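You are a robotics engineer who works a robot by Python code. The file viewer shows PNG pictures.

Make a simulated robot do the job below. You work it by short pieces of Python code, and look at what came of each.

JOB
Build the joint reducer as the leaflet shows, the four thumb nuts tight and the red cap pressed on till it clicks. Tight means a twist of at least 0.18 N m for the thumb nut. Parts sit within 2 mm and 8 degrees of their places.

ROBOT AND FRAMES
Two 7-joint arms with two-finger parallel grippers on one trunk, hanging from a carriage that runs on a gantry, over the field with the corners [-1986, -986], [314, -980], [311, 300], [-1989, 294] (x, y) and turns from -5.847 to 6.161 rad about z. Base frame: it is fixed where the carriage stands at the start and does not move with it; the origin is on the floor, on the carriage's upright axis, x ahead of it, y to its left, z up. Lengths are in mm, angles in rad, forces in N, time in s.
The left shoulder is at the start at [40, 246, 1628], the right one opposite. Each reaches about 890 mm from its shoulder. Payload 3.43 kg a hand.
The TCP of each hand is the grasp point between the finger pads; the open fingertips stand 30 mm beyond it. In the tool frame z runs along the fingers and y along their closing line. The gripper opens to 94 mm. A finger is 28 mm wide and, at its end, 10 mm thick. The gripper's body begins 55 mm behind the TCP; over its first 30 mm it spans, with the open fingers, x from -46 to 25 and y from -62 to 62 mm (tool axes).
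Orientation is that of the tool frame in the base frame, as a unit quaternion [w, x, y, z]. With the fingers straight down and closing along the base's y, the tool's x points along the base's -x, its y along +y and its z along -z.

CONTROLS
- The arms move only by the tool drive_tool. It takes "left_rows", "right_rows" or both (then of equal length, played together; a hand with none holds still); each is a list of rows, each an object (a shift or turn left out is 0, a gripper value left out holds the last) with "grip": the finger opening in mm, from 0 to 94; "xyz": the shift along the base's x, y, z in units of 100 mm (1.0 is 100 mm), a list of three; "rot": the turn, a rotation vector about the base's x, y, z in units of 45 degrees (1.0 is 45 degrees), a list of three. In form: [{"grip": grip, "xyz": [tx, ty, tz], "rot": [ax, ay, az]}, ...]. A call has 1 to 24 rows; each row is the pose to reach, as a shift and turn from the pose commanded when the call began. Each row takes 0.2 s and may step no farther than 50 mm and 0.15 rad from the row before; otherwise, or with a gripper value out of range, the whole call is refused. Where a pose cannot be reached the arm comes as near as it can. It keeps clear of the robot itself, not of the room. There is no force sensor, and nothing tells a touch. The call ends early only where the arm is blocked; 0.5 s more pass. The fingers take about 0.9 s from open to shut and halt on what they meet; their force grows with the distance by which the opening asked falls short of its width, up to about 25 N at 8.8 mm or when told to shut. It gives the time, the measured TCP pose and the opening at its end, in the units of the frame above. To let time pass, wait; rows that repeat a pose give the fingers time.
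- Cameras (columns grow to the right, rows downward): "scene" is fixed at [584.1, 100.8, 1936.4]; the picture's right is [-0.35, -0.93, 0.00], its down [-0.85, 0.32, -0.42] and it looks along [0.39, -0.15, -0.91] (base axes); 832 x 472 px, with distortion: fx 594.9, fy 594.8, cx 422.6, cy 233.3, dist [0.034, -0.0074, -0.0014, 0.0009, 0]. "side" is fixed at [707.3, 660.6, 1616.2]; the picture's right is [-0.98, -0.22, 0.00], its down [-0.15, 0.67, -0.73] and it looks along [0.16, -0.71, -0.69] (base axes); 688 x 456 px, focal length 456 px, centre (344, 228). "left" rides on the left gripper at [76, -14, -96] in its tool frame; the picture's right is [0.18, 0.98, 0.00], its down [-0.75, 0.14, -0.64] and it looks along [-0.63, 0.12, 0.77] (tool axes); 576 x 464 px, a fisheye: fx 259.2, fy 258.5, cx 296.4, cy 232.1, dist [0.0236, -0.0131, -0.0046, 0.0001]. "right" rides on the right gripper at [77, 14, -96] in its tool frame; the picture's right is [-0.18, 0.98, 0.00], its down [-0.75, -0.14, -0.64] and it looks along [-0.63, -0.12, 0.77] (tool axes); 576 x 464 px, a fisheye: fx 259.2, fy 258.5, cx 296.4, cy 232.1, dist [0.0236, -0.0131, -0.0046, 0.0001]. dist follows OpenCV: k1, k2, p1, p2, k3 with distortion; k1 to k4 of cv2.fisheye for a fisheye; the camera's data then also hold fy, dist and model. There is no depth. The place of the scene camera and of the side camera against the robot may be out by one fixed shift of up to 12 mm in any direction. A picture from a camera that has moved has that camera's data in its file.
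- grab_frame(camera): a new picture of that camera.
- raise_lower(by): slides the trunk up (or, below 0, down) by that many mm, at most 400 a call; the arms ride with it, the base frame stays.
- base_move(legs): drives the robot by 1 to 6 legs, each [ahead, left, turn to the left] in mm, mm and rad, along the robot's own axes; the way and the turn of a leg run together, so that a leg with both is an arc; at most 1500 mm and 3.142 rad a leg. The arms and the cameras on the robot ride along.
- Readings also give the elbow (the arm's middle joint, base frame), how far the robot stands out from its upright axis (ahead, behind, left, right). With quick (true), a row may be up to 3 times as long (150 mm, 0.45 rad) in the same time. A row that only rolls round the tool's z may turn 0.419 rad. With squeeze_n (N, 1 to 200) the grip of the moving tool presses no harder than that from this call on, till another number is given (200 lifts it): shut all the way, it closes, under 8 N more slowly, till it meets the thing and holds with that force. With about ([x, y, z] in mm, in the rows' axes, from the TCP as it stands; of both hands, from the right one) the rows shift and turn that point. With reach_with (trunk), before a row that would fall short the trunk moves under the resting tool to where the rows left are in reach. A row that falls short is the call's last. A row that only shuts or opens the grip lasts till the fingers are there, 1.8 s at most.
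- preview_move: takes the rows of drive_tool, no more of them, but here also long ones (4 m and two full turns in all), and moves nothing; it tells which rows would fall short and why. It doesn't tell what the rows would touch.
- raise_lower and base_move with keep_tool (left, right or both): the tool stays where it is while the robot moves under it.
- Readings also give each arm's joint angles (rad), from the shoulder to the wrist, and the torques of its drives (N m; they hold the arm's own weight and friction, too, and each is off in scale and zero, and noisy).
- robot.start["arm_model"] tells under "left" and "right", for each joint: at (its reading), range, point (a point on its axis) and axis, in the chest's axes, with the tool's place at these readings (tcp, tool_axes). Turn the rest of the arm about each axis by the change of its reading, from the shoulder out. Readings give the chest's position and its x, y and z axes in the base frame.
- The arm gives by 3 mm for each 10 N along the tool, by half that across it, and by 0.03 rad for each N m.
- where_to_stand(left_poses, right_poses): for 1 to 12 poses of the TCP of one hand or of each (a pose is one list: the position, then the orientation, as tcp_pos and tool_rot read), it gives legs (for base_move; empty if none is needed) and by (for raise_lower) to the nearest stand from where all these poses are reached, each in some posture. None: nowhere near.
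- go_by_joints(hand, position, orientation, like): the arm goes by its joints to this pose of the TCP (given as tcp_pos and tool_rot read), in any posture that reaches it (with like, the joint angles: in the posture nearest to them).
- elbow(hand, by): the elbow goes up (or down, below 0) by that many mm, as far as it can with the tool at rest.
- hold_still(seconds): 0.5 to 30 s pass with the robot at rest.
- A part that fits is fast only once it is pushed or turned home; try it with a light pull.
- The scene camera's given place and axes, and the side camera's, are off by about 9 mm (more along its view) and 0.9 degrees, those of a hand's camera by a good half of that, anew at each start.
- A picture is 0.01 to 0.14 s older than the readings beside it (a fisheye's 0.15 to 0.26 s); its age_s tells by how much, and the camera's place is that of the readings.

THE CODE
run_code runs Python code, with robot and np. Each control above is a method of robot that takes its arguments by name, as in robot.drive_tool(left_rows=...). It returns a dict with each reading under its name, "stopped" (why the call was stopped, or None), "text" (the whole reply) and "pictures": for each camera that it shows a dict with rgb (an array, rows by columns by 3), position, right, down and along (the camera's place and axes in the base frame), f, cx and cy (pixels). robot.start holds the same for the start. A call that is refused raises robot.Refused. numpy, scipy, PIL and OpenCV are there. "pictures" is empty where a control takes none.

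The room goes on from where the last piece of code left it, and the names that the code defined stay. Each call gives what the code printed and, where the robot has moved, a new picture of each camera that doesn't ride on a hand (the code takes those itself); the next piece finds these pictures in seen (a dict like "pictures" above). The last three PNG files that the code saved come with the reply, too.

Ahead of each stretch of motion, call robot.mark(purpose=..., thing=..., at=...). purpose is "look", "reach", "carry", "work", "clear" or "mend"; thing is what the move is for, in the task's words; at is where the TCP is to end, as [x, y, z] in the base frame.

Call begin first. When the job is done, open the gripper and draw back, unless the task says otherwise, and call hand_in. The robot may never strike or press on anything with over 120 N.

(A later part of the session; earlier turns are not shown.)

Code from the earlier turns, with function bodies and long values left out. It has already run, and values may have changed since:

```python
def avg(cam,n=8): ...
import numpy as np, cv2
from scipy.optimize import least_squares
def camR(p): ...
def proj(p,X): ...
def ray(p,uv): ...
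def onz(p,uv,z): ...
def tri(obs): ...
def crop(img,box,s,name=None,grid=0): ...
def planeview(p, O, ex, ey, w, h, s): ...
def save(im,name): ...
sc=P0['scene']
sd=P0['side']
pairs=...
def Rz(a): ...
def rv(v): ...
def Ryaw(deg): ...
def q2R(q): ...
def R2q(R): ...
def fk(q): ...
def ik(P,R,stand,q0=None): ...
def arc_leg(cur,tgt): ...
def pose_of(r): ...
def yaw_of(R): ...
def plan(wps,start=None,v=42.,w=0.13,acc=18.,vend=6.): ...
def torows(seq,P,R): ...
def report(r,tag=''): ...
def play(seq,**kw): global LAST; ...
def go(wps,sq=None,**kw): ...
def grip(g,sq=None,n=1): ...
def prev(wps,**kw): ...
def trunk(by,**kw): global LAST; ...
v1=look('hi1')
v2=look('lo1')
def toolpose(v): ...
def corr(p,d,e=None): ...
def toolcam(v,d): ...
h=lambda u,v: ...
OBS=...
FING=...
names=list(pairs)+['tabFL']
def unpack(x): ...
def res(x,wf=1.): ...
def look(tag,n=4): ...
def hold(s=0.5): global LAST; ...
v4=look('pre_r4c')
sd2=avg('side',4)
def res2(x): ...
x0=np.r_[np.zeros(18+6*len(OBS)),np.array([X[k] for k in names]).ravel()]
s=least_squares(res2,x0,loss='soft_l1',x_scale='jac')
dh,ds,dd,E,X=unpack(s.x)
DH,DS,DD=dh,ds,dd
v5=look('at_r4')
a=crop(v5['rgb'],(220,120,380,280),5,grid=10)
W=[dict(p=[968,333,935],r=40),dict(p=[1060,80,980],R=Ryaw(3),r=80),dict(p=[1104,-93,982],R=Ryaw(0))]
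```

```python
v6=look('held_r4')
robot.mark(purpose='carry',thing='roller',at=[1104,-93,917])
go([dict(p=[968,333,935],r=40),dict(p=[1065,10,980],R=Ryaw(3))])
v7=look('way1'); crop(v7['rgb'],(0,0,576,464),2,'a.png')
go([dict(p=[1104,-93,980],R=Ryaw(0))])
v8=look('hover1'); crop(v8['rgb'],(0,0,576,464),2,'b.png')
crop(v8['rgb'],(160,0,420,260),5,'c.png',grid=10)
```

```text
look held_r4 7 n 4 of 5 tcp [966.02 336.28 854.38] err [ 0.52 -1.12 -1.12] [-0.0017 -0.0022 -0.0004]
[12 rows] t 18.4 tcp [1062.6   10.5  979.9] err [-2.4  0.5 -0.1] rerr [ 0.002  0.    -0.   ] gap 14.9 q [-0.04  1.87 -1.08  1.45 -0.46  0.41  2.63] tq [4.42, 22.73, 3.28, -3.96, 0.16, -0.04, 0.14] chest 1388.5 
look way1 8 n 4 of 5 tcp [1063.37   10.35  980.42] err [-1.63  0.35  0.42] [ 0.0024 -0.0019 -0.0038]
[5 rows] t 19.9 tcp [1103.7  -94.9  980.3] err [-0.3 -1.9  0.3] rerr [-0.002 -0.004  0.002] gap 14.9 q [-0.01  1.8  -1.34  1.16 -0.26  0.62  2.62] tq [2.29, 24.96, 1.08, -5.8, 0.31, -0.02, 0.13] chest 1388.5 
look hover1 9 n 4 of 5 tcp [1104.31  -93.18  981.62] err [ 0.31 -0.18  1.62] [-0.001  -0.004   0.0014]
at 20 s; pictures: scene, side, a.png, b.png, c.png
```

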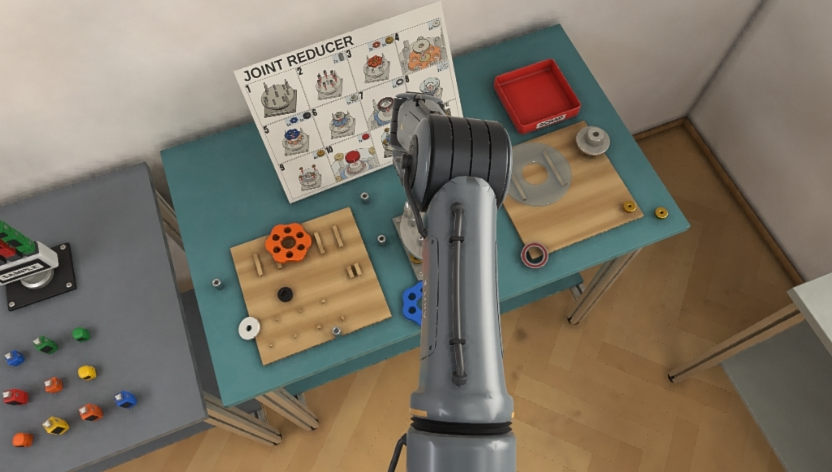

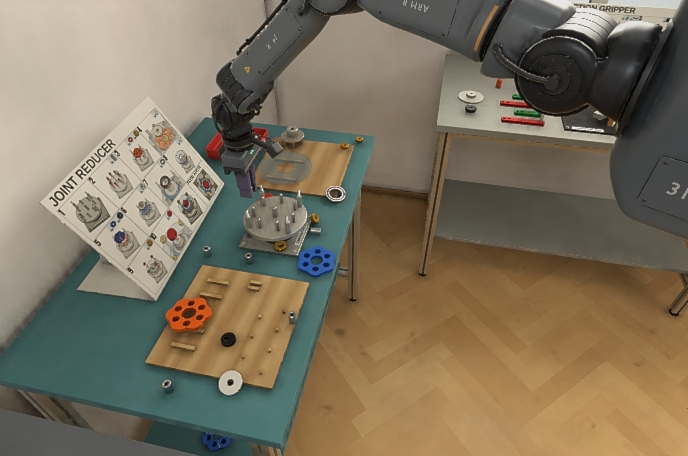

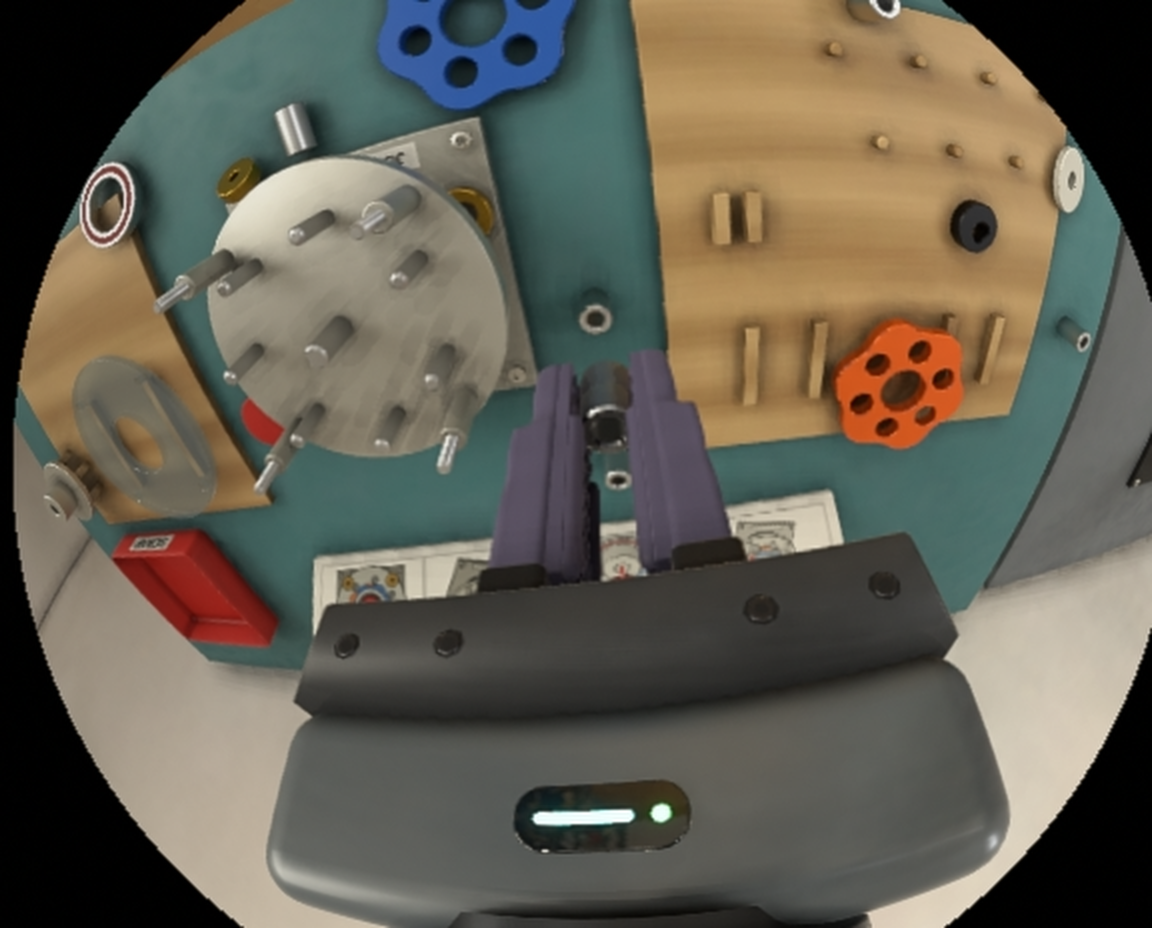

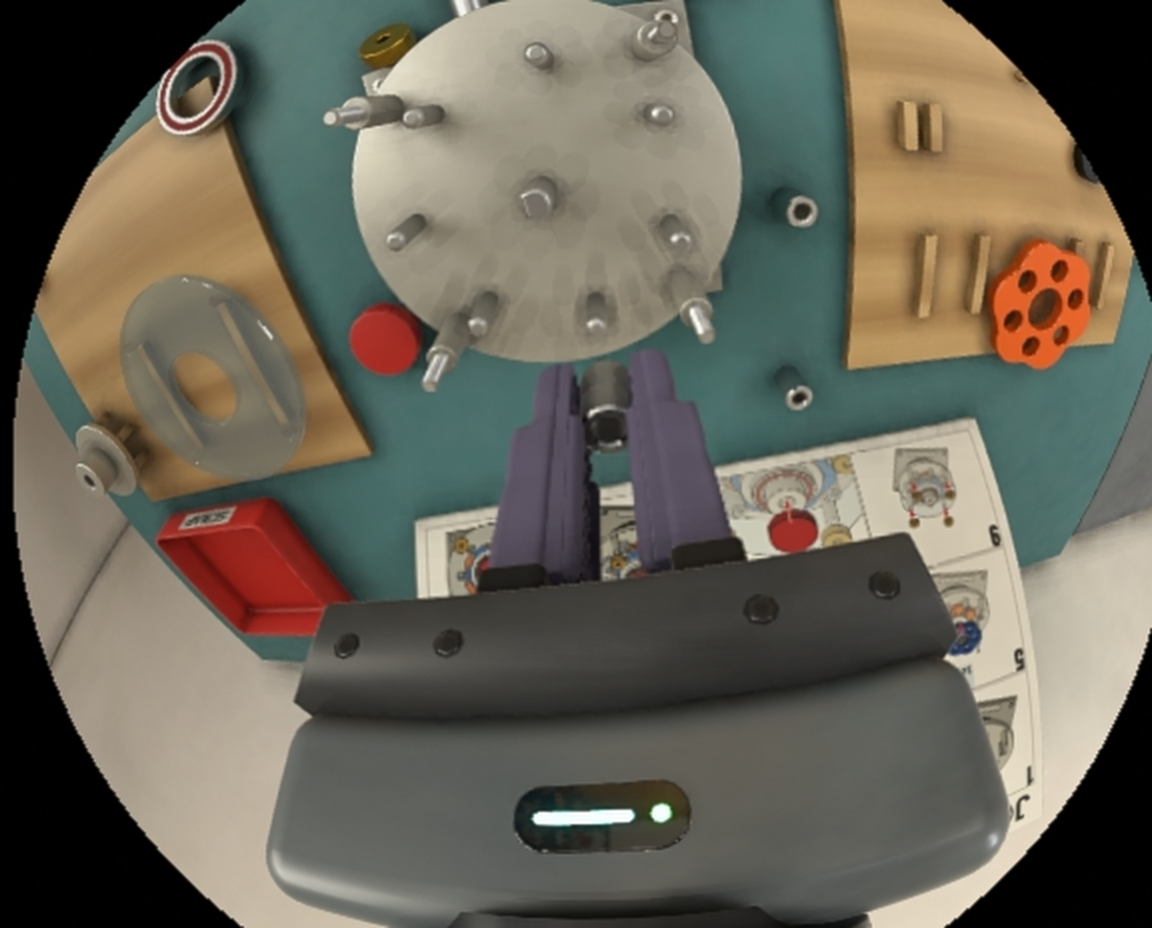

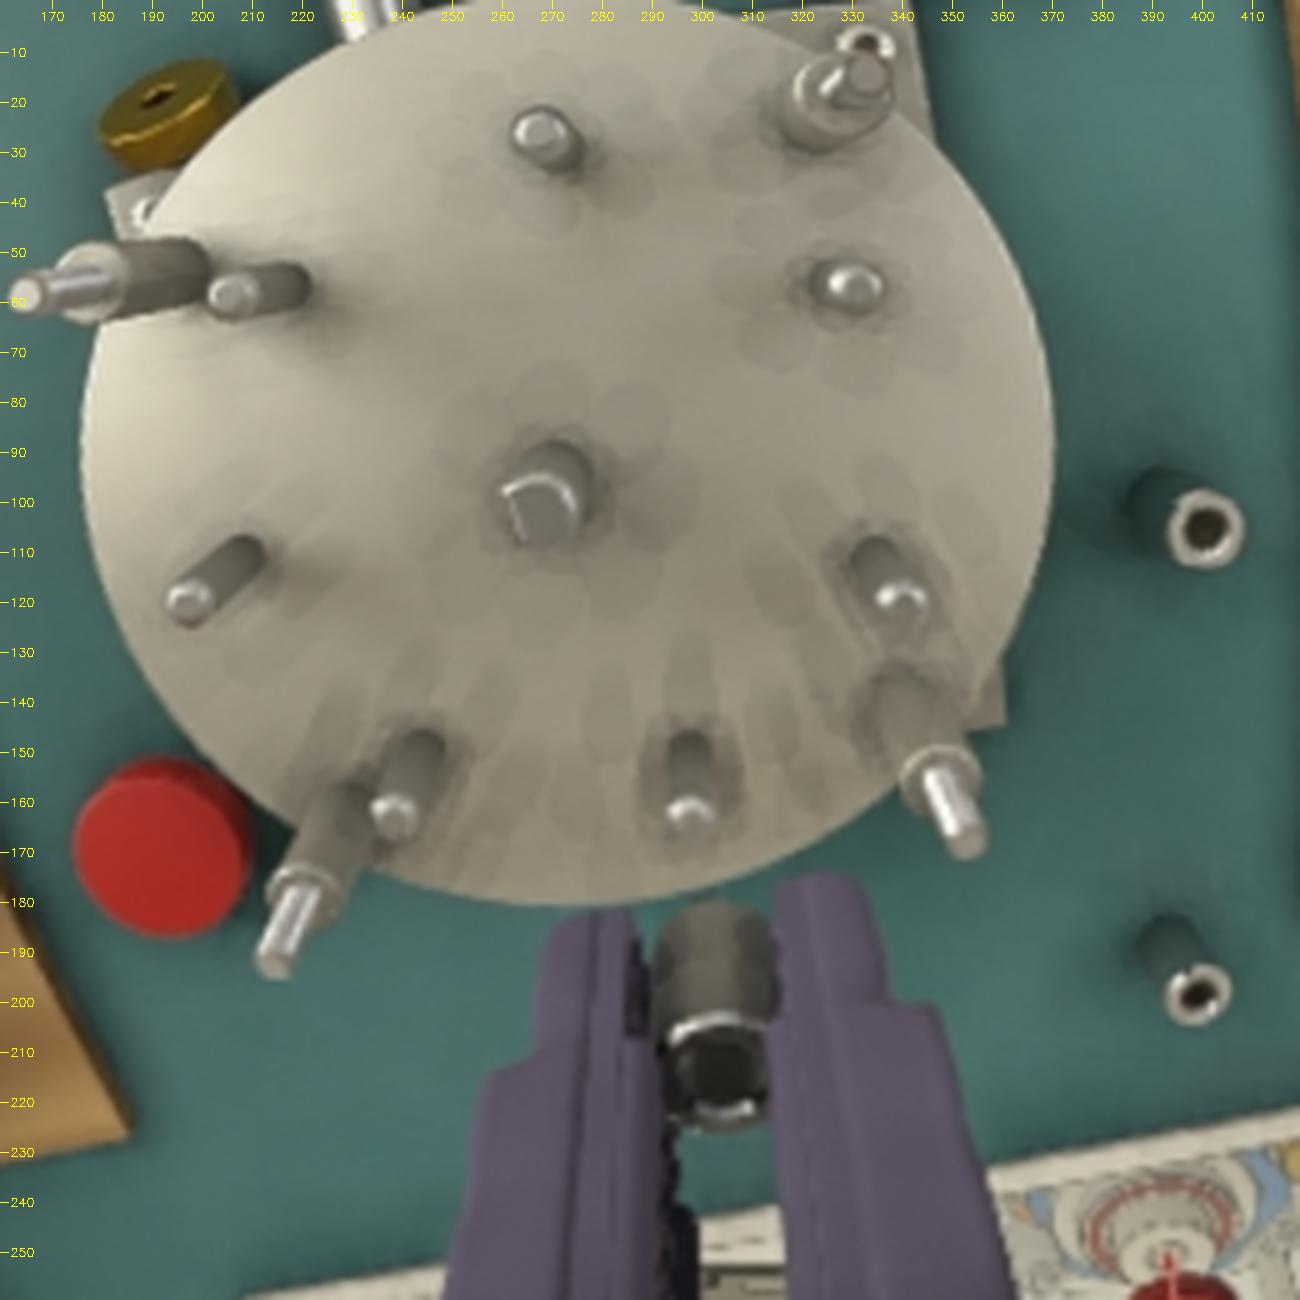

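```python
crop(v7['rgb'],(70,40,290,260),6,'a.png',grid=10)
crop(v1['rgb'],(35,55,135,155),12,'b.png',grid=10)
```

```text
at 20 s; pictures: a.png, b.png
```

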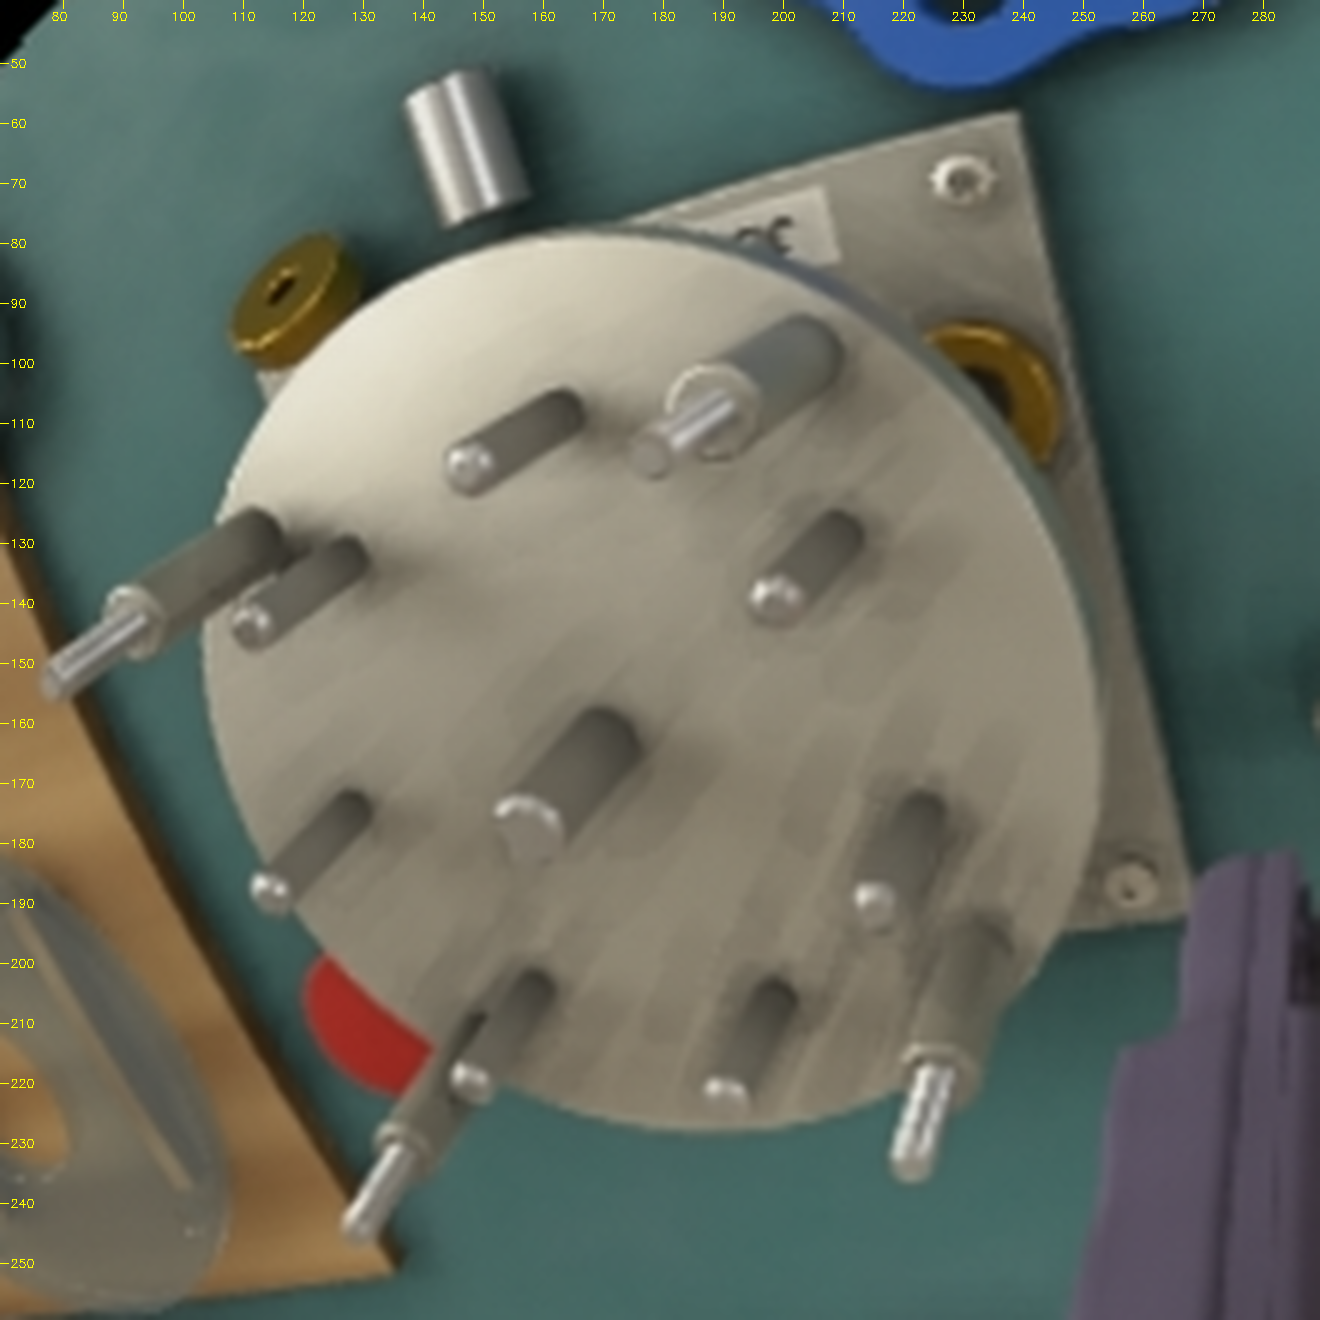

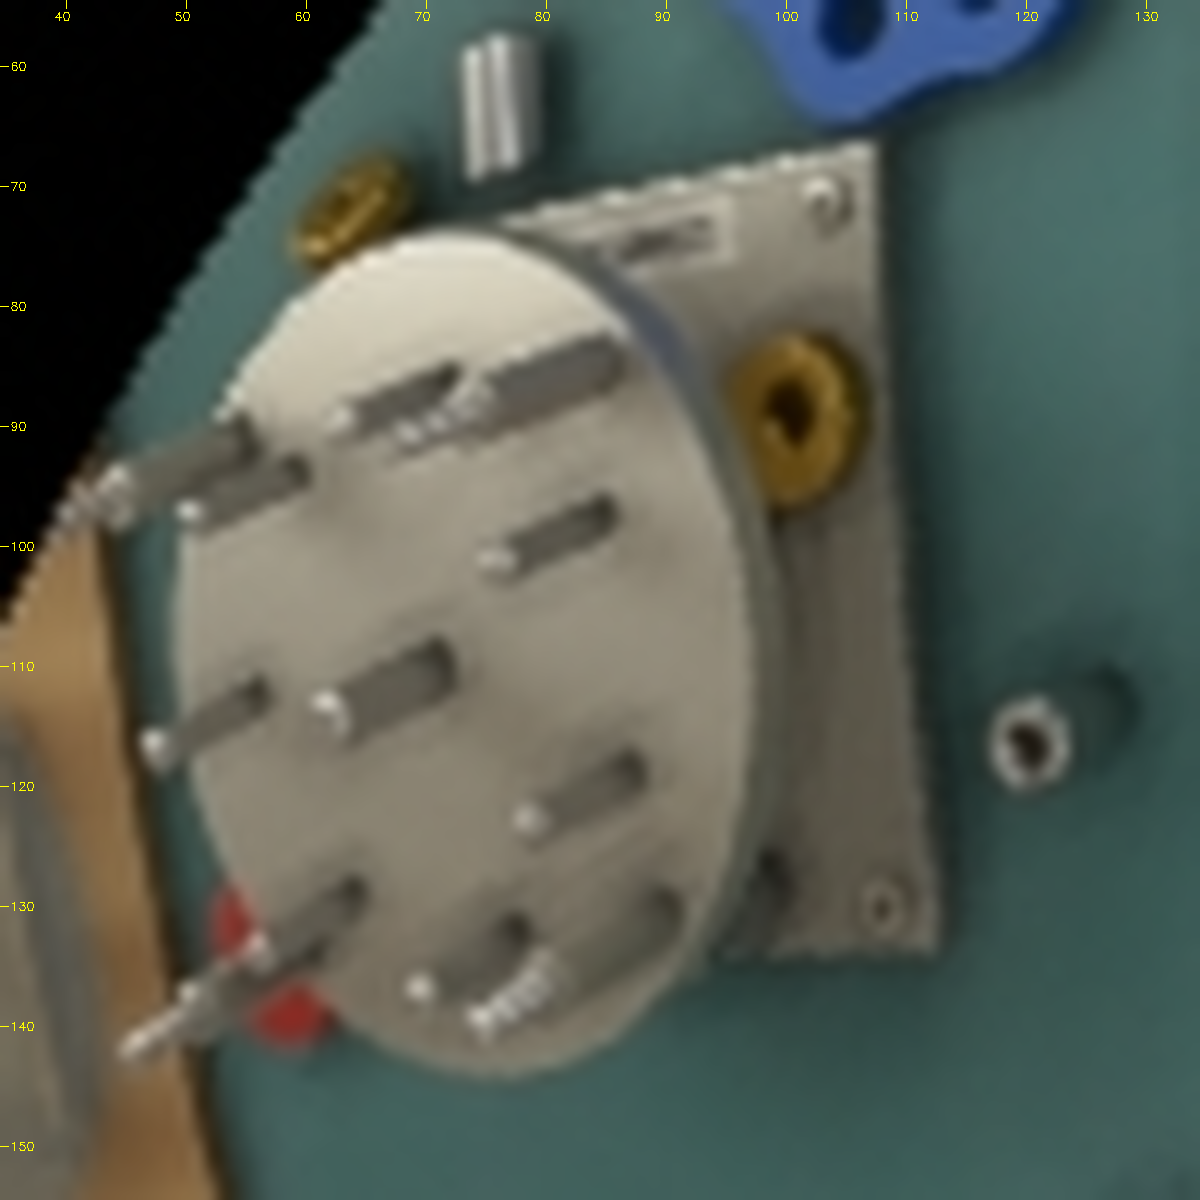

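```python
def cp(x0,y0,s): return lambda u,v:(x0+(u+.5)/s-.5,y0+(v+.5)/s-.5)
PA={'p-90':0,'p-39':1,'p13':2,'p64':3,'p116':4,'p167':5,'p-141':6}; SA={'s-45':-45,'s45':45,'s135':135,'s-135':-135}
BN=['cx','cy','a0','z0','Rp','Rr','hp','Rs','hs','hst']
def bpt(B,name):
    cx,cy,a0,z0,Rp,Rr,hp,Rs,hs,hst=B[:10]
    k,lv=name.split(':')
    if k in PA: a=np.radians(-90+PA[k]*360/7)+a0; r=Rr; z=z0+(hp if lv=='t' else 0)
    else: a=np.radians(SA[k])+a0; r=Rs; z=z0+{'t':hst,'s':hs,'b':0}[lv]
    return np.array([cx+r*np.cos(a),cy+r*np.sin(a),z])
def mk(c,d): return {k:c(*v) for k,v in d.items()}
BO={}
BO['v7']=mk(cp(70,40,6),{'p167:t':(467,468),'p116:t':(774,600),'p64:t':(873,905),'p13:t':(724,1097),'p-39:t':(469,1083),'p-90:t':(269,892),'p-141:t':(249,628),'p167:b':(562,412),'p116:b':(841,533),'p64:b':(925,812),'p13:b':(775,998),'p-39:b':(535,988),'p-90:b':(353,810),'p-141:b':(349,556),'s135:t':(651,458),'s45:t':(912,1163),'s-45:t':(358,1225),'s-135:t':(56,685),'s135:s':(712,412),'s45:s':(938,1075),'s-45:s':(403,1152),'s-135:s':(134,622)})
BO['v8']=mk(cp(160,0,5),{'p167:t':(539,131),'p116:t':(856,284),'p64:t':(902,601),'p13:t':(690,817),'p-39:t':(394,818),'p-90:t':(187,603),'p-141:t':(230,296),'s135:t':(870,75),'s45:t':(967,839),'s-45:t':(274,960),'s-135:t':(26,297),'p13:b':(690,752),'p-39:b':(424,751),'p-90:b':(244,555),'p-141:b':(290,285),'p64:b':(877,560),'s45:s':(942,783),'s-45:s':(303,903),'s-135:s':(93,282),'s135:s':(843,95)})
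BO['v1']=mk(cp(35,55,12),{'p167:t':(340,418),'p116:t':(493,559),'p64:t':(529,819),'p13:t':(418,989),'p-39:t':(257,947),'p-90:t':(153,745),'p-141:t':(188,514),'s135:t':(400,440),'s45:t':(480,1022),'s-45:t':(132,1046)})
BO['sc']=mk(cp(370,160,7),{'p13:t':(381,298),'p-39:t':(540,275),'p-90:t':(655,370),'p167:t':(517,597),'p116:t':(358,553),'p64:t':(300,417),'s45:t':(256,298),'s-45:t':(580,186),'s135:t':(392,598)})
BO['sd']=mk(cp(232,190,12),{'p13:t':(256,210),'p-39:t':(375,88),'p-90:t':(590,52),'p-141:t':(755,140),'p167:t':(732,285),'p116:t':(543,381),'p64:t':(325,343),'s45:t':(183,243),'s135:t':(660,318)})
OBS['v7']=(v7,{'r2':h(595,318),'r1':h(618,480),'orange':h(903,389),'white':h(1072,179),'r3':h(1084,342),'blue':h(472,20),'bL_bl':h(1008,413),'bR_bl':h(272,501),'leafBL':h(831,490),'leafBR':h(313,558),'bearing':h(106,205),'hubtop':h(51,508),'n1':cp(70,40,6)(281,290)})
OBS['v8']=(v8,{'r2':cp(160,0,5)(1205,529),'r1':cp(160,0,5)(1197,995),'orange':h(1046,307),'bL_bl':h(1114,343),'bL_br':h(851,368),'bR_bl':h(372,455),'leafBL':h(973,418),'leafBR':h(415,521),'bearing':h(196,88),'hubtop':h(87,480),'n1':cp(160,0,5)(156,95)})
OBS['v5']=(v5,{})
def edges(v,P3,k=3.0,pol=0,minc=6,wts=None):
    """subpixel edge points near the projected closed/open curve P3 (N,3) with tangents by differences"""
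    uv=proj(v,P3); t=np.gradient(uv,axis=0); n=np.stack([t[:,1],-t[:,0]],1); n/=np.linalg.norm(n,axis=1)[:,None]+1e-9
    s=np.arange(-k-1,k+1.01,.25); G=uv[:,None,:]+s[None,:,None]*n[:,None,:]
    img=v['rgbf'].astype(np.float32)
    pr=cv2.remap(img,G[...,0].astype(np.float32),G[...,1].astype(np.float32),cv2.INTER_CUBIC)
    d=(pr[:,8:]-pr[:,:-8])/2; sc_=s[4:-4]
    g=np.linalg.norm(d,axis=2) if wts is None else d@np.array(wts,float)
    if wts is not None and pol==0: g=np.abs(g)
    elif wts is not None: g=g*pol
    out=np.zeros_like(uv); ok=np.zeros(len(uv),bool); st=np.zeros(len(uv))
    for i in range(len(uv)):
        j=int(np.argmax(g[i]))
        if j==0 or j==len(sc_)-1 or g[i,j]<minc: continue
        lo,hi=max(j-3,0),min(j+4,len(sc_)); w=np.clip(g[i,lo:hi]-0.6*g[i,j],0,None)
        out[i]=uv[i]+n[i]*(w@sc_[lo:hi]/w.sum()); ok[i]=(2<out[i,0]<img.shape[1]-3)&(2<out[i,1]<img.shape[0]-3); st[i]=g[i,j]
    return out,ok,st
def circ(C,r,a0=0,a1=360,n=90,ex=(1,0,0),ey=(0,1,0)):
    a=np.radians(np.linspace(a0,a1,n,endpoint=(a1-a0)!=360)); return np.asarray(C,float)+r*(np.cos(a)[:,None]*np.array(ex,float)+np.sin(a)[:,None]*np.array(ey,float))
PE={}
def unpack3(x): return unpack(x[10:])+(x[:10],)
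def res3(x):
    dh,ds,dd,E,X,B=unpack3(x); o=[dh[:3]/5,dh[3:]/.008,ds[:3]/10,ds[3:]/.015,dd[:3]/10,dd[3:]/.015,(E/[.7,.7,.7,.002,.002,.002]).ravel()]
    A=np.array([X[k] for k in pairs]); cams={'sc':corr(sc,ds),'sd':corr(sd,dd)}
    o.append((proj(cams['sc'],A)-[a for a,b in pairs.values()]).ravel()/.5); o.append((proj(cams['sd'],A)-[b for a,b in pairs.values()]).ravel()/.5)
    for e,(kk,(v,ob)) in zip(E,OBS.items()):
        cams[kk]=corr(v,dh,e)
        if ob: o.append((proj(cams[kk],np.array([X[k] for k in ob]))-list(ob.values())).ravel()/.6)
    for kk,ob in BO.items(): o.append((proj(cams[kk],np.array([bpt(B,k) for k in ob]))-list(ob.values())).ravel()/.35)
    for kk,uv in PE.items():
        Q=onz(cams[kk],uv,B[3]); o.append((np.hypot(Q[:,0]-B[0],Q[:,1]-B[1])-B[4])/(np.linalg.norm(Q-cams[kk]['position'],axis=1)/cams[kk]['f'])/.5)
    o.append([(B[4]-75)/10])
    o.append((proj(toolcam(v2,dh),[a for a,b in FING])-[b for a,b in FING]).ravel()/1.0)
    zt=[X[k][2] for k in('tabFR','tabBR','tabFL')]; zb=[X[k][2] for k in('bL_fr','bL_fl','bL_bl','bL_br','bR_bl','bR_fr')]; zr=[X[k][2] for k in('r1','r2','r3','r4')]
    o+=[(zt-np.mean(zt))/1.,(zb-np.mean(zb))/.5,(zr-np.mean(zr))/.3]
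    res3.cams=cams
    return np.concatenate(o)
x0=np.r_[[1052,-105,0,873,75,52,25,68,35,55],DH,DS,DD,np.zeros(6*len(OBS)),np.array([X[k] for k in names]).ravel()]
s=least_squares(res3,x0,loss='soft_l1',x_scale='jac',max_nfev=30); res3(s.x); B=s.x[:10]; print(dict(zip(BN,B.round(3))))
for kk in('v7','v8'):
    uv,ok,st=edges(res3.cams[kk],circ([B[0],B[1],B[3]],76,n=72),k=4,minc=12,wts=(1,0,0)); PE[kk]=uv[ok]
s=least_squares(res3,s.x,loss='cauchy',x_scale='jac',max_nfev=30); res3(s.x); dh,ds,dd,E,X,B=unpack3(s.x); DH,DS,DD=dh,ds,dd; XS=s.x
print(dict(zip(BN,B.round(3)))); print('sig',np.sqrt(np.diag(np.linalg.inv(s.jac.T@s.jac)))[:16].round(3))
print('hand',dh.round(4),'rms',np.sqrt(np.mean(s.fun**2)));print(E.round(3))
for kk in BO: print(kk,np.abs(proj(res3.cams[kk],np.array([bpt(B,k) for k in BO[kk]]))-list(BO[kk].values())).mean(0))
for k in names: print(k,X[k].round(1),end='; ')
```

```text
{'cx': np.float64(1053.971), 'cy': np.float64(-108.065), 'a0': np.float64(0.003), 'z0': np.float64(872.251), 'Rp': np.float64(75.0), 'Rr': np.float64(51.888), 'hp': np.float64(27.529), 'Rs': np.float64(68.74), 'hs': np.float64(32.514), 'hst': np.float64(51.229)}
{'cx': np.float64(1053.885), 'cy': np.float64(-107.917), 'a0': np.float64(0.004), 'z0': np.float64(871.512), 'Rp': np.float64(77.455), 'Rr': np.float64(51.872), 'hp': np.float64(27.916), 'Rs': np.float64(68.637), 'hs': np.float64(32.877), 'hst': np.float64(51.656)}
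sig [0.828 0.689 0.002 1.636 0.304 0.208 0.337 0.296 0.409 0.381 0.385 0.47
 0.986 0.002 0.002 0.002]
hand [-4.8130e+00 -1.9288e+00 -4.2929e+00 -1.6000e-03  3.6000e-03  6.3000e-03] rms 0.9076464764738857
[[ 7.700e-02 -7.800e-02  3.800e-02 -0.000e+00 -0.000e+00 -0.000e+00]
 [ 2.300e-02  1.080e-01  1.830e-01  1.000e-03  1.000e-03  1.000e-03]
 [ 3.160e-01  1.290e-01  4.815e+00  0.000e+00 -1.000e-03 -1.000e-03]
 [ 3.700e-02 -5.900e-02  1.080e-01 -0.000e+00 -0.000e+00 -0.000e+00]
 [-4.360e-01 -8.270e-01 -2.000e-02  1.000e-03  0.000e+00 -0.000e+00]
 [-1.340e-01  2.230e-01 -1.654e+00 -0.000e+00  0.000e+00  3.000e-03]
 [ 3.700e-02  2.500e-02 -2.575e+00 -1.000e-03  0.000e+00 -0.000e+00]
 [ 0.000e+00 -0.000e+00  0.000e+00 -0.000e+00 -0.000e+00  0.000e+00]]
v7 [0.23546658 0.30985396]
v8 [0.29908697 0.34507376]
v1 [0.30037566 0.16310759]
sc [0.28001978 0.43326256]
sd [0.16043689 0.21080239]
tabFR [ 887.6 -610.6  810.3]; tabBR [1488.  -608.3  810.2]; bL_fr [929.3  41.7 823. ]; bL_fl [927.3 301.3 822.7]; bL_bl [1186.9  302.8  823. ]; bL_br [1187.6   43.   823.1]; bR_bl [1197.1 -264.5  822.9]; bR_fr [ 941.6 -526.8  822.9]; orange [1148.6  186.4  836.5]; blue [931.  -29.  820.4]; white [1006.1  308.3  827.1]; black [1046.   223.5  829.4]; r1 [1192.2    5.3  840.7]; r2 [1085.2    5.5  840.7]; r3 [1115.4  342.3  840.8]; r4 [1049.3  373.9  840.7]; r5 [932.8 150.5 849.1]; rl [ 958.1 -125.   825.2]; n1 [ 967.9 -165.4  832.2]; n2 [ 967.3 -505.   834.3]; n3 [ 932.3 -563.1  827.4]; hubtop [1129.5 -499.5  878. ]; bearing [ 941.2 -273.3  830.1]; cover [1112.  -355.9  834. ]; shaft [1051.6 -106.2  901.4]; leafBL [1244.7  158.4  819.2]; leafBR [1264.3 -261.4  821.2]; leafTL [1396.2  165.7 1079.5]; leafTR [1417.3 -254.9 1077.7]; tabFL [880.7 391.3 810. ];
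at 20 s; pictures: none, as the robot has not moved
```

```python
names.append('r4b'); X['r4b']=np.array([966,337,839.])
OBS['v4'][1]['r4b']=(234.5,50.7); OBS['v5'][1].update({'r4b':cp(220,120,5)(429,468),'bL_fl':cp(220,120,5)(76,101)})
LOOSE={'v2':[1,1,8,.003,.003,.003]}
def res3(x):
    dh,ds,dd,E,X,B=unpack3(x); SG=np.array([LOOSE.get(k,[.7,.7,.7,.002,.002,.002]) for k in OBS]); o=[dh[:3]/5,dh[3:]/.008,ds[:3]/10,ds[3:]/.015,dd[:3]/10,dd[3:]/.015,(E/SG).ravel()]
    A=np.array([X[k] for k in pairs]); cams={'sc':corr(sc,ds),'sd':corr(sd,dd)}; n0=sum(len(a) for a in o)
    o.append((proj(cams['sc'],A)-[a for a,b in pairs.values()]).ravel()/.6); o.append((proj(cams['sd'],A)-[b for a,b in pairs.values()]).ravel()/.6)
    for e,(kk,(v,ob)) in zip(E,OBS.items()):
        cams[kk]=corr(v,dh,e)
        if ob: o.append((proj(cams[kk],np.array([X[k] for k in ob]))-list(ob.values())).ravel()/.6)
    for kk,ob in BO.items(): o.append((proj(cams[kk],np.array([bpt(B,k) for k in ob]))-list(ob.values())).ravel()/.4)
    for kk,uv in PE.items():
        Q=onz(cams[kk],uv,B[3]); o.append((np.hypot(Q[:,0]-B[0],Q[:,1]-B[1])-B[4])/(np.linalg.norm(Q-cams[kk]['position'],axis=1)/cams[kk]['f'])/.6)
    o.append((proj(toolcam(v2,dh),[a for a,b in FING])-[b for a,b in FING]).ravel()/1.0)
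    zt=[X[k][2] for k in('tabFR','tabBR','tabFL')]; zb=[X[k][2] for k in('bL_fr','bL_fl','bL_bl','bL_br','bR_bl','bR_fr')]; zr=[X[k][2] for k in('r1','r2','r3','r4','r4b')]
    o+=[(zt-np.mean(zt))/1.,(zb-np.mean(zb))/.5,(zr-np.mean(zr))/.3]
    res3.cams=cams; o=np.concatenate(o); z=o[n0:]; o[n0:]=np.sign(z)*np.sqrt(4*np.log1p(z*z/4))
    return o
s=least_squares(res3,np.r_[XS,X['r4b']],x_scale='jac',max_nfev=30); res3(s.x); dh,ds,dd,E,X,B=unpack3(s.x); DH,DS,DD=dh,ds,dd; XS=s.x
print(dict(zip(BN,B.round(3).tolist()))); print('sig',np.sqrt(np.diag(np.linalg.inv(s.jac.T@s.jac)))[:16].round(3))
np.set_printoptions(suppress=True,linewidth=200)
print('hand',dh.round(4),'rms',np.sqrt(np.mean(s.fun**2)));print(list(OBS));print(E.round(4))
for kk in OBS: print(kk,{k:(proj(res3.cams[kk],X[k])-u).round(1).tolist() for k,u in OBS[kk][1].items() if np.abs(proj(res3.cams[kk],X[k])-u).max()>1})
print((proj(toolcam(v2,dh),[a for a,b in FING])-[b for a,b in FING]).round(1).tolist())
for k in names: print(k,X[k].round(1),end='; ')
```

```text
{'cx': 1054.066, 'cy': -108.193, 'a0': 0.004, 'z0': 872.139, 'Rp': 77.669, 'Rr': 52.014, 'hp': 27.817, 'Rs': 68.865, 'hs': 32.888, 'hst': 51.66}
sig [7.280e-01 6.060e-01 2.000e-03 1.067e+00 2.400e-01 1.640e-01 2.550e-01
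 2.280e-01 3.140e-01 3.120e-01 3.160e-01 3.530e-01 8.570e-01 1.000e-03
 1.000e-03 1.000e-03]
hand [-4.787  -2.0223 -4.1192 -0.0021  0.0034  0.0056] rms 0.6299811016427952
['v0', 'v1', 'v2', 'vs0', 'v4', 'v7', 'v8', 'v5']
[[ 0.1073 -0.1833  0.0544 -0.0005 -0.0003 -0.0005]
 [-0.0295  0.3071  0.6031  0.0002  0.0011  0.    ]
 [ 0.359   0.2253  5.0438  0.0005 -0.0018 -0.0013]
 [ 0.1522 -0.064   0.2593  0.0004 -0.0011 -0.0003]
 [-0.7076 -0.76    0.2171  0.0013  0.0006  0.0001]
 [-0.2706  0.4149 -0.5195 -0.0008 -0.0001  0.0022]
 [ 0.0242 -0.1266 -1.2793 -0.0006  0.0003 -0.0012]
 [ 0.5479  0.2277  0.4938  0.     -0.      0.    ]]
v0 {}
v1 {}
v2 {'bL_br': [1.1, -0.9]}
vs0 {}
v4 {'r2': [0.7, -1.1]}
v7 {'bR_bl': [0.0, 1.3]}
v8 {'bL_br': [-1.2, 0.3]}
v5 {}
[[0.0, -1.0], [-1.2, 0.1], [-0.3, -0.4], [0.3, -0.5], [0.2, 1.1], [-0.0, 0.9], [0.8, 0.4]]
tabFR [ 887.9 -611.4  810.9]; tabBR [1489.  -609.6  810.9]; bL_fr [929.3  41.9 824. ]; bL_fl [927.7 301.5 823.7]; bL_bl [1187.   302.7  824. ]; bL_br [1187.8   43.5  824.6]; bR_bl [1197.  -264.6  823.9]; bR_fr [ 941.7 -527.   824. ]; orange [1148.7  186.6  837. ]; blue [931.  -29.1 821.1]; white [1006.1  308.3  827.5]; black [1046.   223.5  829.4]; r1 [1192.8    5.2  841. ]; r2 [1085.6    5.4  841. ]; r3 [1115.6  342.4  841.1]; r4 [1049.4  373.9  841. ]; r5 [933.1 150.3 849.1]; rl [ 958.2 -125.2  825.8]; n1 [ 967.8 -165.4  833.2]; n2 [ 967.1 -505.1  835.7]; n3 [ 932.3 -563.3  828.7]; hubtop [1129.6 -500.1  879.3]; bearing [ 941.3 -273.3  831.2]; cover [1112.2 -356.2  835. ]; shaft [1051.8 -106.3  901.9]; leafBL [1245.3  158.4  819.7]; leafBR [1264.7 -262.   822.3]; leafTL [1396.6  165.8 1080. ]; leafTR [1417.6 -254.9 1079. ]; tabFL [881.1 391.3 810.6]; r4b [965.4 336.8 840.9];
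at 20 s; pictures: none, as the robot has not moved
```

```python
src5=r'''
def hit_cyl(C,P,cyl,eps=0.6):
    """is the segment C->P cut by the upright cylinder (x,y,r,z0,z1)"""
    x,y,r,z0,z1=cyl[:5]; d=P-C; o=C[:2]-[x,y]
    a=(d[:,:2]**2).sum(1)+1e-12; b=d[:,:2]@o; c=o@o-r*r; disc=b*b-a*c; ok=disc>0; sq=np.sqrt(np.clip(disc,0,None))
    t0=(-b-sq)/a; t1=(-b+sq)/a
    ta=(z1-C[2])/d[:,2]; tb=(z0-C[2])/d[:,2]
    lo=np.maximum(t0,np.minimum(ta,tb)); hi=np.minimum(np.minimum(t1,np.maximum(ta,tb)),1-eps/np.linalg.norm(d,axis=1))
    return ok&(hi>lo)
def handmask(v,held=None):
    m=np.zeros((464,576),np.uint8); tc=toolcam(v,DH); g=v['gap']/2
    def hull(P): cv2.fillConvexPoly(m,cv2.convexHull(proj(tc,np.array(P,float)).round().astype(np.int32)),1)
    for s in(-1,1):
        for (za,zb,t,w) in((10,30,11,14.5),(-15,12,19,17),(-45,-15,22,18)):
            hull([(x,s*y,z) for x in(-w,w) for y in(g-.5,g+t) for z in(za,zb)])
    if held is not None: hull(held)
    cv2.fillPoly(m,[np.array([(140,296),(455,260),(490,300),(520,464),(120,464)],np.int32)],1)
    m[v['rgbf'].sum(2)<25]=1
    return cv2.dilate(m,np.ones((7,7),np.uint8))>0
def free(mask,uv):
    u=np.round(uv).astype(int); ok=(u[:,0]>3)&(u[:,0]<572)&(u[:,1]>3)&(u[:,1]<460)
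    return ok&~mask[np.clip(u[:,1],0,463),np.clip(u[:,0],0,575)]
def visible(cam,P,cyls,mask,skip=None,grow=0.8):
    ok=free(mask,proj(cam,P))
    for j,c in enumerate(cyls):
        if j==skip: continue
        ok&=~hit_cyl(cam['position'],P,(c[0],c[1],c[2]+grow,c[3],c[4]+grow))
    return ok
def base_cyls(B,rollers=()):
    out=[]
    for k in PA:
        p=bpt(B,k+':b')
        out.append((p[0],p[1],8.,B[3],B[3]+28,'roller',k) if k in rollers else (p[0],p[1],B[10],B[3],B[3]+B[6],'pin',k))
    for k in SA:
        p=bpt(B,k+':b'); out.append((p[0],p[1],B[11],B[3],B[3]+B[8],'post',k)); out.append((p[0],p[1],B[12],B[3]+B[8],B[3]+B[9],'stud',k))
    out.append((B[0],B[1],6.,B[3],B[3]+31,'shaft','c'))
    return out
def sil(C,c,side,za,zb,n):
    d=C[:2]-np.array(c[:2]); a=np.arctan2(d[1],d[0])+side*np.arccos(min(c[2]/np.linalg.norm(d),1))
    return np.stack([np.full(n,c[0]+c[2]*np.cos(a)),np.full(n,c[1]+c[2]*np.sin(a)),np.linspace(za,zb,n)],1)
def detect(v,cam,B,rollers=(),extra=(),held=None,k=2.5,kinds=('pin','post','stud','roller'),plate=True):
    cy=base_cyls(B,rollers); allc=cy+list(extra); mask=handmask(v,held); C=cam['position']; D=[]
    if plate:
        P=circ([B[0],B[1],B[3]],B[4],n=150); uv,ok,st=edges(cam,P,k=k,minc=8,wts=(1,0,0)); ok&=visible(cam,P,allc,mask)
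        D.append(('plate',0,0,uv[ok]))
    for j,c in enumerate(cy):
        if c[5] not in kinds: continue
        if np.hypot(C[0]-c[0],C[1]-c[1])<25: continue
        for side in(-1,1):
            P=sil(C,c,side,c[3]+2,c[4]-4,40); L=np.linalg.norm(np.diff(proj(cam,P[[0,-1]]),axis=0)); n=int(np.clip(L/2,2,14))
            P=sil(C,c,side,c[3]+2,c[4]-4,n); uv,ok,st=edges(cam,P,k=min(k,2.),minc=5); ok&=visible(cam,P,allc,mask,skip=j)
            if ok.any(): D.append(('cyl',j,side,uv[ok]))
        if c[5] in('pin','roller'):
            d=C[:2]-np.array(c[:2]); a=np.degrees(np.arctan2(d[1],d[0]))
            P=circ([c[0],c[1],c[3]],c[2],a-55,a+55,6); uv,ok,st=edges(cam,P,k=min(k,2.),minc=5); ok&=visible(cam,P,allc,mask,skip=j)
            if ok.any() and np.linalg.norm(d)>45: D.append(('foot',j,0,uv[ok]))
    return [(a,b,c,uv) for a,b,c,uv in D if len(uv)]
def dres(cam,D,B,rollers=()):
    cy=base_cyls(B,rollers); C=cam['position']; o=[]
    dd=ray(cam,np.concatenate([d[3] for d in D])); i=0
    for kind,j,side,uv in D:
        d=dd[i:i+len(uv)]; i+=len(uv)
        if kind=='cyl':
            c=cy[j]; w=np.array(c[:2])-C[:2]; h=d[:,:2]/np.linalg.norm(d[:,:2],axis=1)[:,None]
            dist=h[:,0]*w[1]-h[:,1]*w[0]; L=np.linalg.norm([w[0],w[1],C[2]-(c[3]+c[4])/2])
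            o.append((side*dist-c[2])/L*cam['f'])
        else:
            x,y,r=(B[0],B[1],B[4]) if kind=='plate' else cy[j][:3]
            t=(B[3]-C[2])/d[:,2]; Q=C+d*t[:,None]; o.append((np.hypot(Q[:,0]-x,Q[:,1]-y)-r)/t*cam['f'])
    return np.concatenate(o)
def rob(z,c=1.5): return np.sign(z)*np.sqrt(c*c*np.log1p(z*z/c/c))
def track(v,rollers=(),extra=(),held=None,show=None,e0=None,**kw):
    e=np.zeros(6) if e0 is None else np.array(e0,float)
    for k in(4,2.5,1.5):
        D=detect(v,corr(v,DH,e),B,rollers,extra,held,k=k,**kw)
        s=least_squares(lambda e:np.r_[e/[.8,.8,.8,.002,.002,.002],rob(dres(corr(v,DH,e),D,B,rollers)/(.3 if k<4 else .8))*.6],e,x_scale=[1,1,1,.003,.003,.003]); e=s.x
    cam=corr(v,DH,e); r=dres(cam,D,B,rollers); v['e']=e; v['D']=D; v['rollers']=tuple(rollers); v['held']=held; v['extra']=extra
    t,R=toolpose(v); v['T']=t+e[:3]; v['TR']=rv(e[3:])@R
    print('track',v['tag'],'e',e[:3].round(2),e[3:].round(4),'n',len(r),'med',np.median(np.abs(r)).round(2),'tool',v['T'].round(2))
    if show: overlay(v,[d[3] for d in D],show)
    return cam
def overlay(v,ptsets,name,box=None,s=None,lines=()):
    if box is None:
        A=np.concatenate(list(ptsets)+list(lines)); lo=np.clip(A.min(0)-12,0,None).astype(int); hi=np.minimum(A.max(0)+12,v['rgb'].shape[1::-1]).astype(int); box=(lo[0],lo[1],hi[0],hi[1])
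    s=s or max(2,int(1200/max(box[2]-box[0],box[3]-box[1]))); im=crop(v['rgb'],box,s,grid=10)
    f=lambda p:tuple(int(round(x*16)) for x in (p-box[:2]+.5)*s-.5)
    for P in ptsets:
        for p in P: cv2.circle(im,f(p),24,(255,0,255),-1,cv2.LINE_AA,4)
    for P in lines:
        for a,b in zip(P[:-1],P[1:]): cv2.line(im,f(a),f(b),(0,255,0),1,cv2.LINE_AA,4)
    if name: save(im,name)
    return im
def heldcyl(c,r,z0,z1): return np.r_[circ([c[0],c[1],z0],r,n=16),circ([c[0],c[1],z1],r,n=16)]
'''
open('trk.py','w').write(src5); exec(src5)
B=np.r_[B[:10],3.6,6.,2.9]
HR=heldcyl((0,0),9,12,41)
track(v7,held=HR,show='a.png'); track(v8,held=HR,show='b.png')
def refit(views,free_idx):
    global B
    def f(x):
        b=B.copy(); b[free_idx]=x[:len(free_idx)]; E=x[len(free_idx):].reshape(-1,6); o=[(E/[.8,.8,.8,.002,.002,.002]).ravel(),(b-B)[free_idx]/3]
        for v,e in zip(views,E): o.append(rob(dres(corr(v,DH,e),v['D'],b,v['rollers'])/.3)*.6)
        return np.concatenate(o)
    s=least_squares(f,np.r_[B[free_idx],np.concatenate([v['e'] for v in views])],x_scale='jac',max_nfev=20); b=B.copy(); b[free_idx]=s.x[:len(free_idx)]; return b,s.x[len(free_idx):].reshape(-1,6)
b,E_=refit([v7,v8],[2,4,7,10,11,12]); print(b.round(3),E_.round(3))
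```

```text
track way1 e [-0.35  0.28 -0.26] [0.0004 0.0014 0.0038] n 317 med 0.22 tool [1063.02   10.63  980.16]
track hover1 e [ 0.07 -0.35 -1.09] [ 0.0014  0.0007 -0.0005] n 220 med 0.22 tool [1104.38  -93.54  980.53]
[1054.066 -108.193    0.001  872.139   77.869   52.014   27.817   68.949   32.888   51.66     3.916    5.958    2.965] [[-0.38   0.602 -0.065 -0.     0.001  0.002]
 [-0.055 -0.347 -0.676  0.001  0.001 -0.002]]
at 20 s; pictures: a.png, b.png
```

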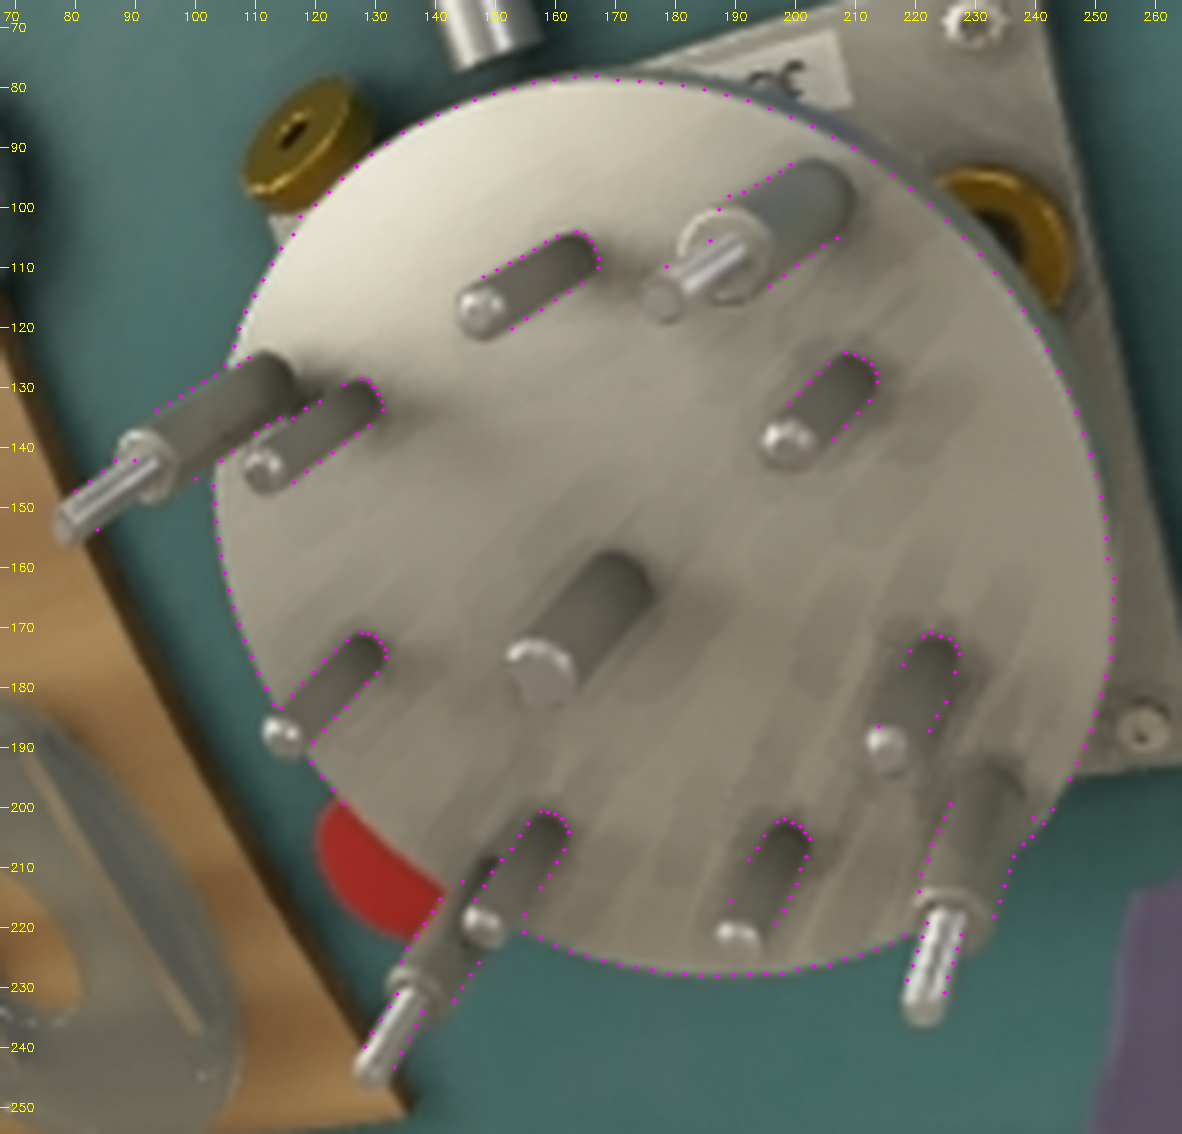

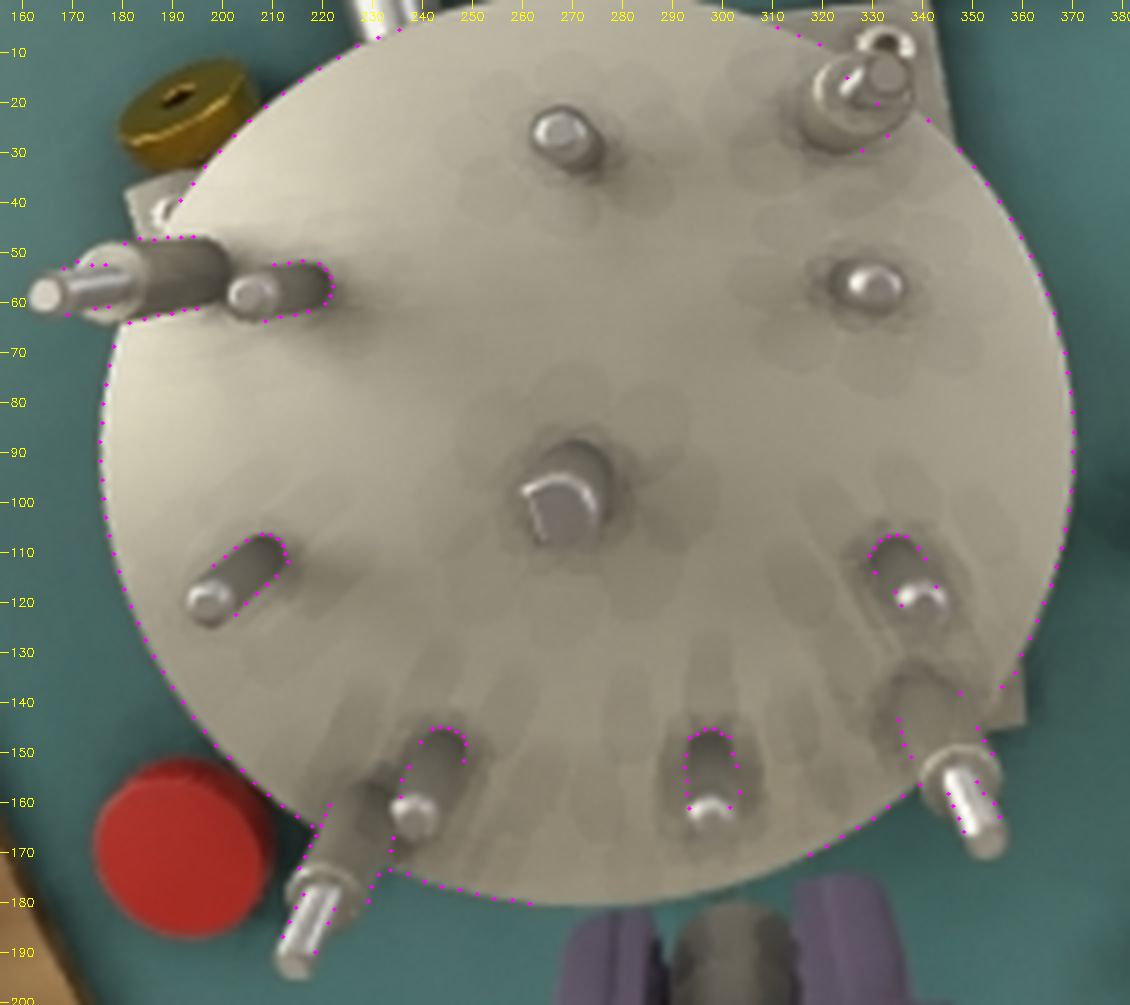

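```python
B[[2,4,5,6,7,8,9,10,11,12]]=[0.002,78,52,28,69,33,52,3.95,6,3]
def tview(v):
    t=toolcam(v,DH); t['rgb']=v['rgb']; t['rgbf']=v['rgbf']; return t
def roller_lines(tc,x,y,zb,H=26,tilt=0,ri=4.5):
    ax=np.array([np.sin(tilt),0,np.cos(tilt)]); ex=np.array([np.cos(tilt),0,-np.sin(tilt)]); b=np.array([x,y,zb])
    return [proj(tc,circ(b,8,-100,100,30,ex=ex)),proj(tc,circ(b-ax*H,8,0,360.01,60,ex=ex)),proj(tc,circ(b-ax*H,ri,0,360.01,60,ex=ex))]
tc=tview(v8)
box=(280,170,330,232)
a=overlay(v8,[],None,box,14,lines=roller_lines(tc,0,0,39.5)); b=overlay(v8,[],None,box,14); 
save(np.hstack([a,b]),'a.png')
a=overlay(v5,[],None,box,14); b=overlay(v6,[],None,box,14)
save(np.hstack([a,b]),'b.png')
c5=res3.cams['v5']; e5=E[list(OBS).index('v5')]; t5,R5=toolpose(v5); print(R5.T@(X['r4b']-t5-e5[:3]))
```

```text
[ 0.8267644   0.59386962 13.75144813]
at 20 s; pictures: a.png, b.png
```

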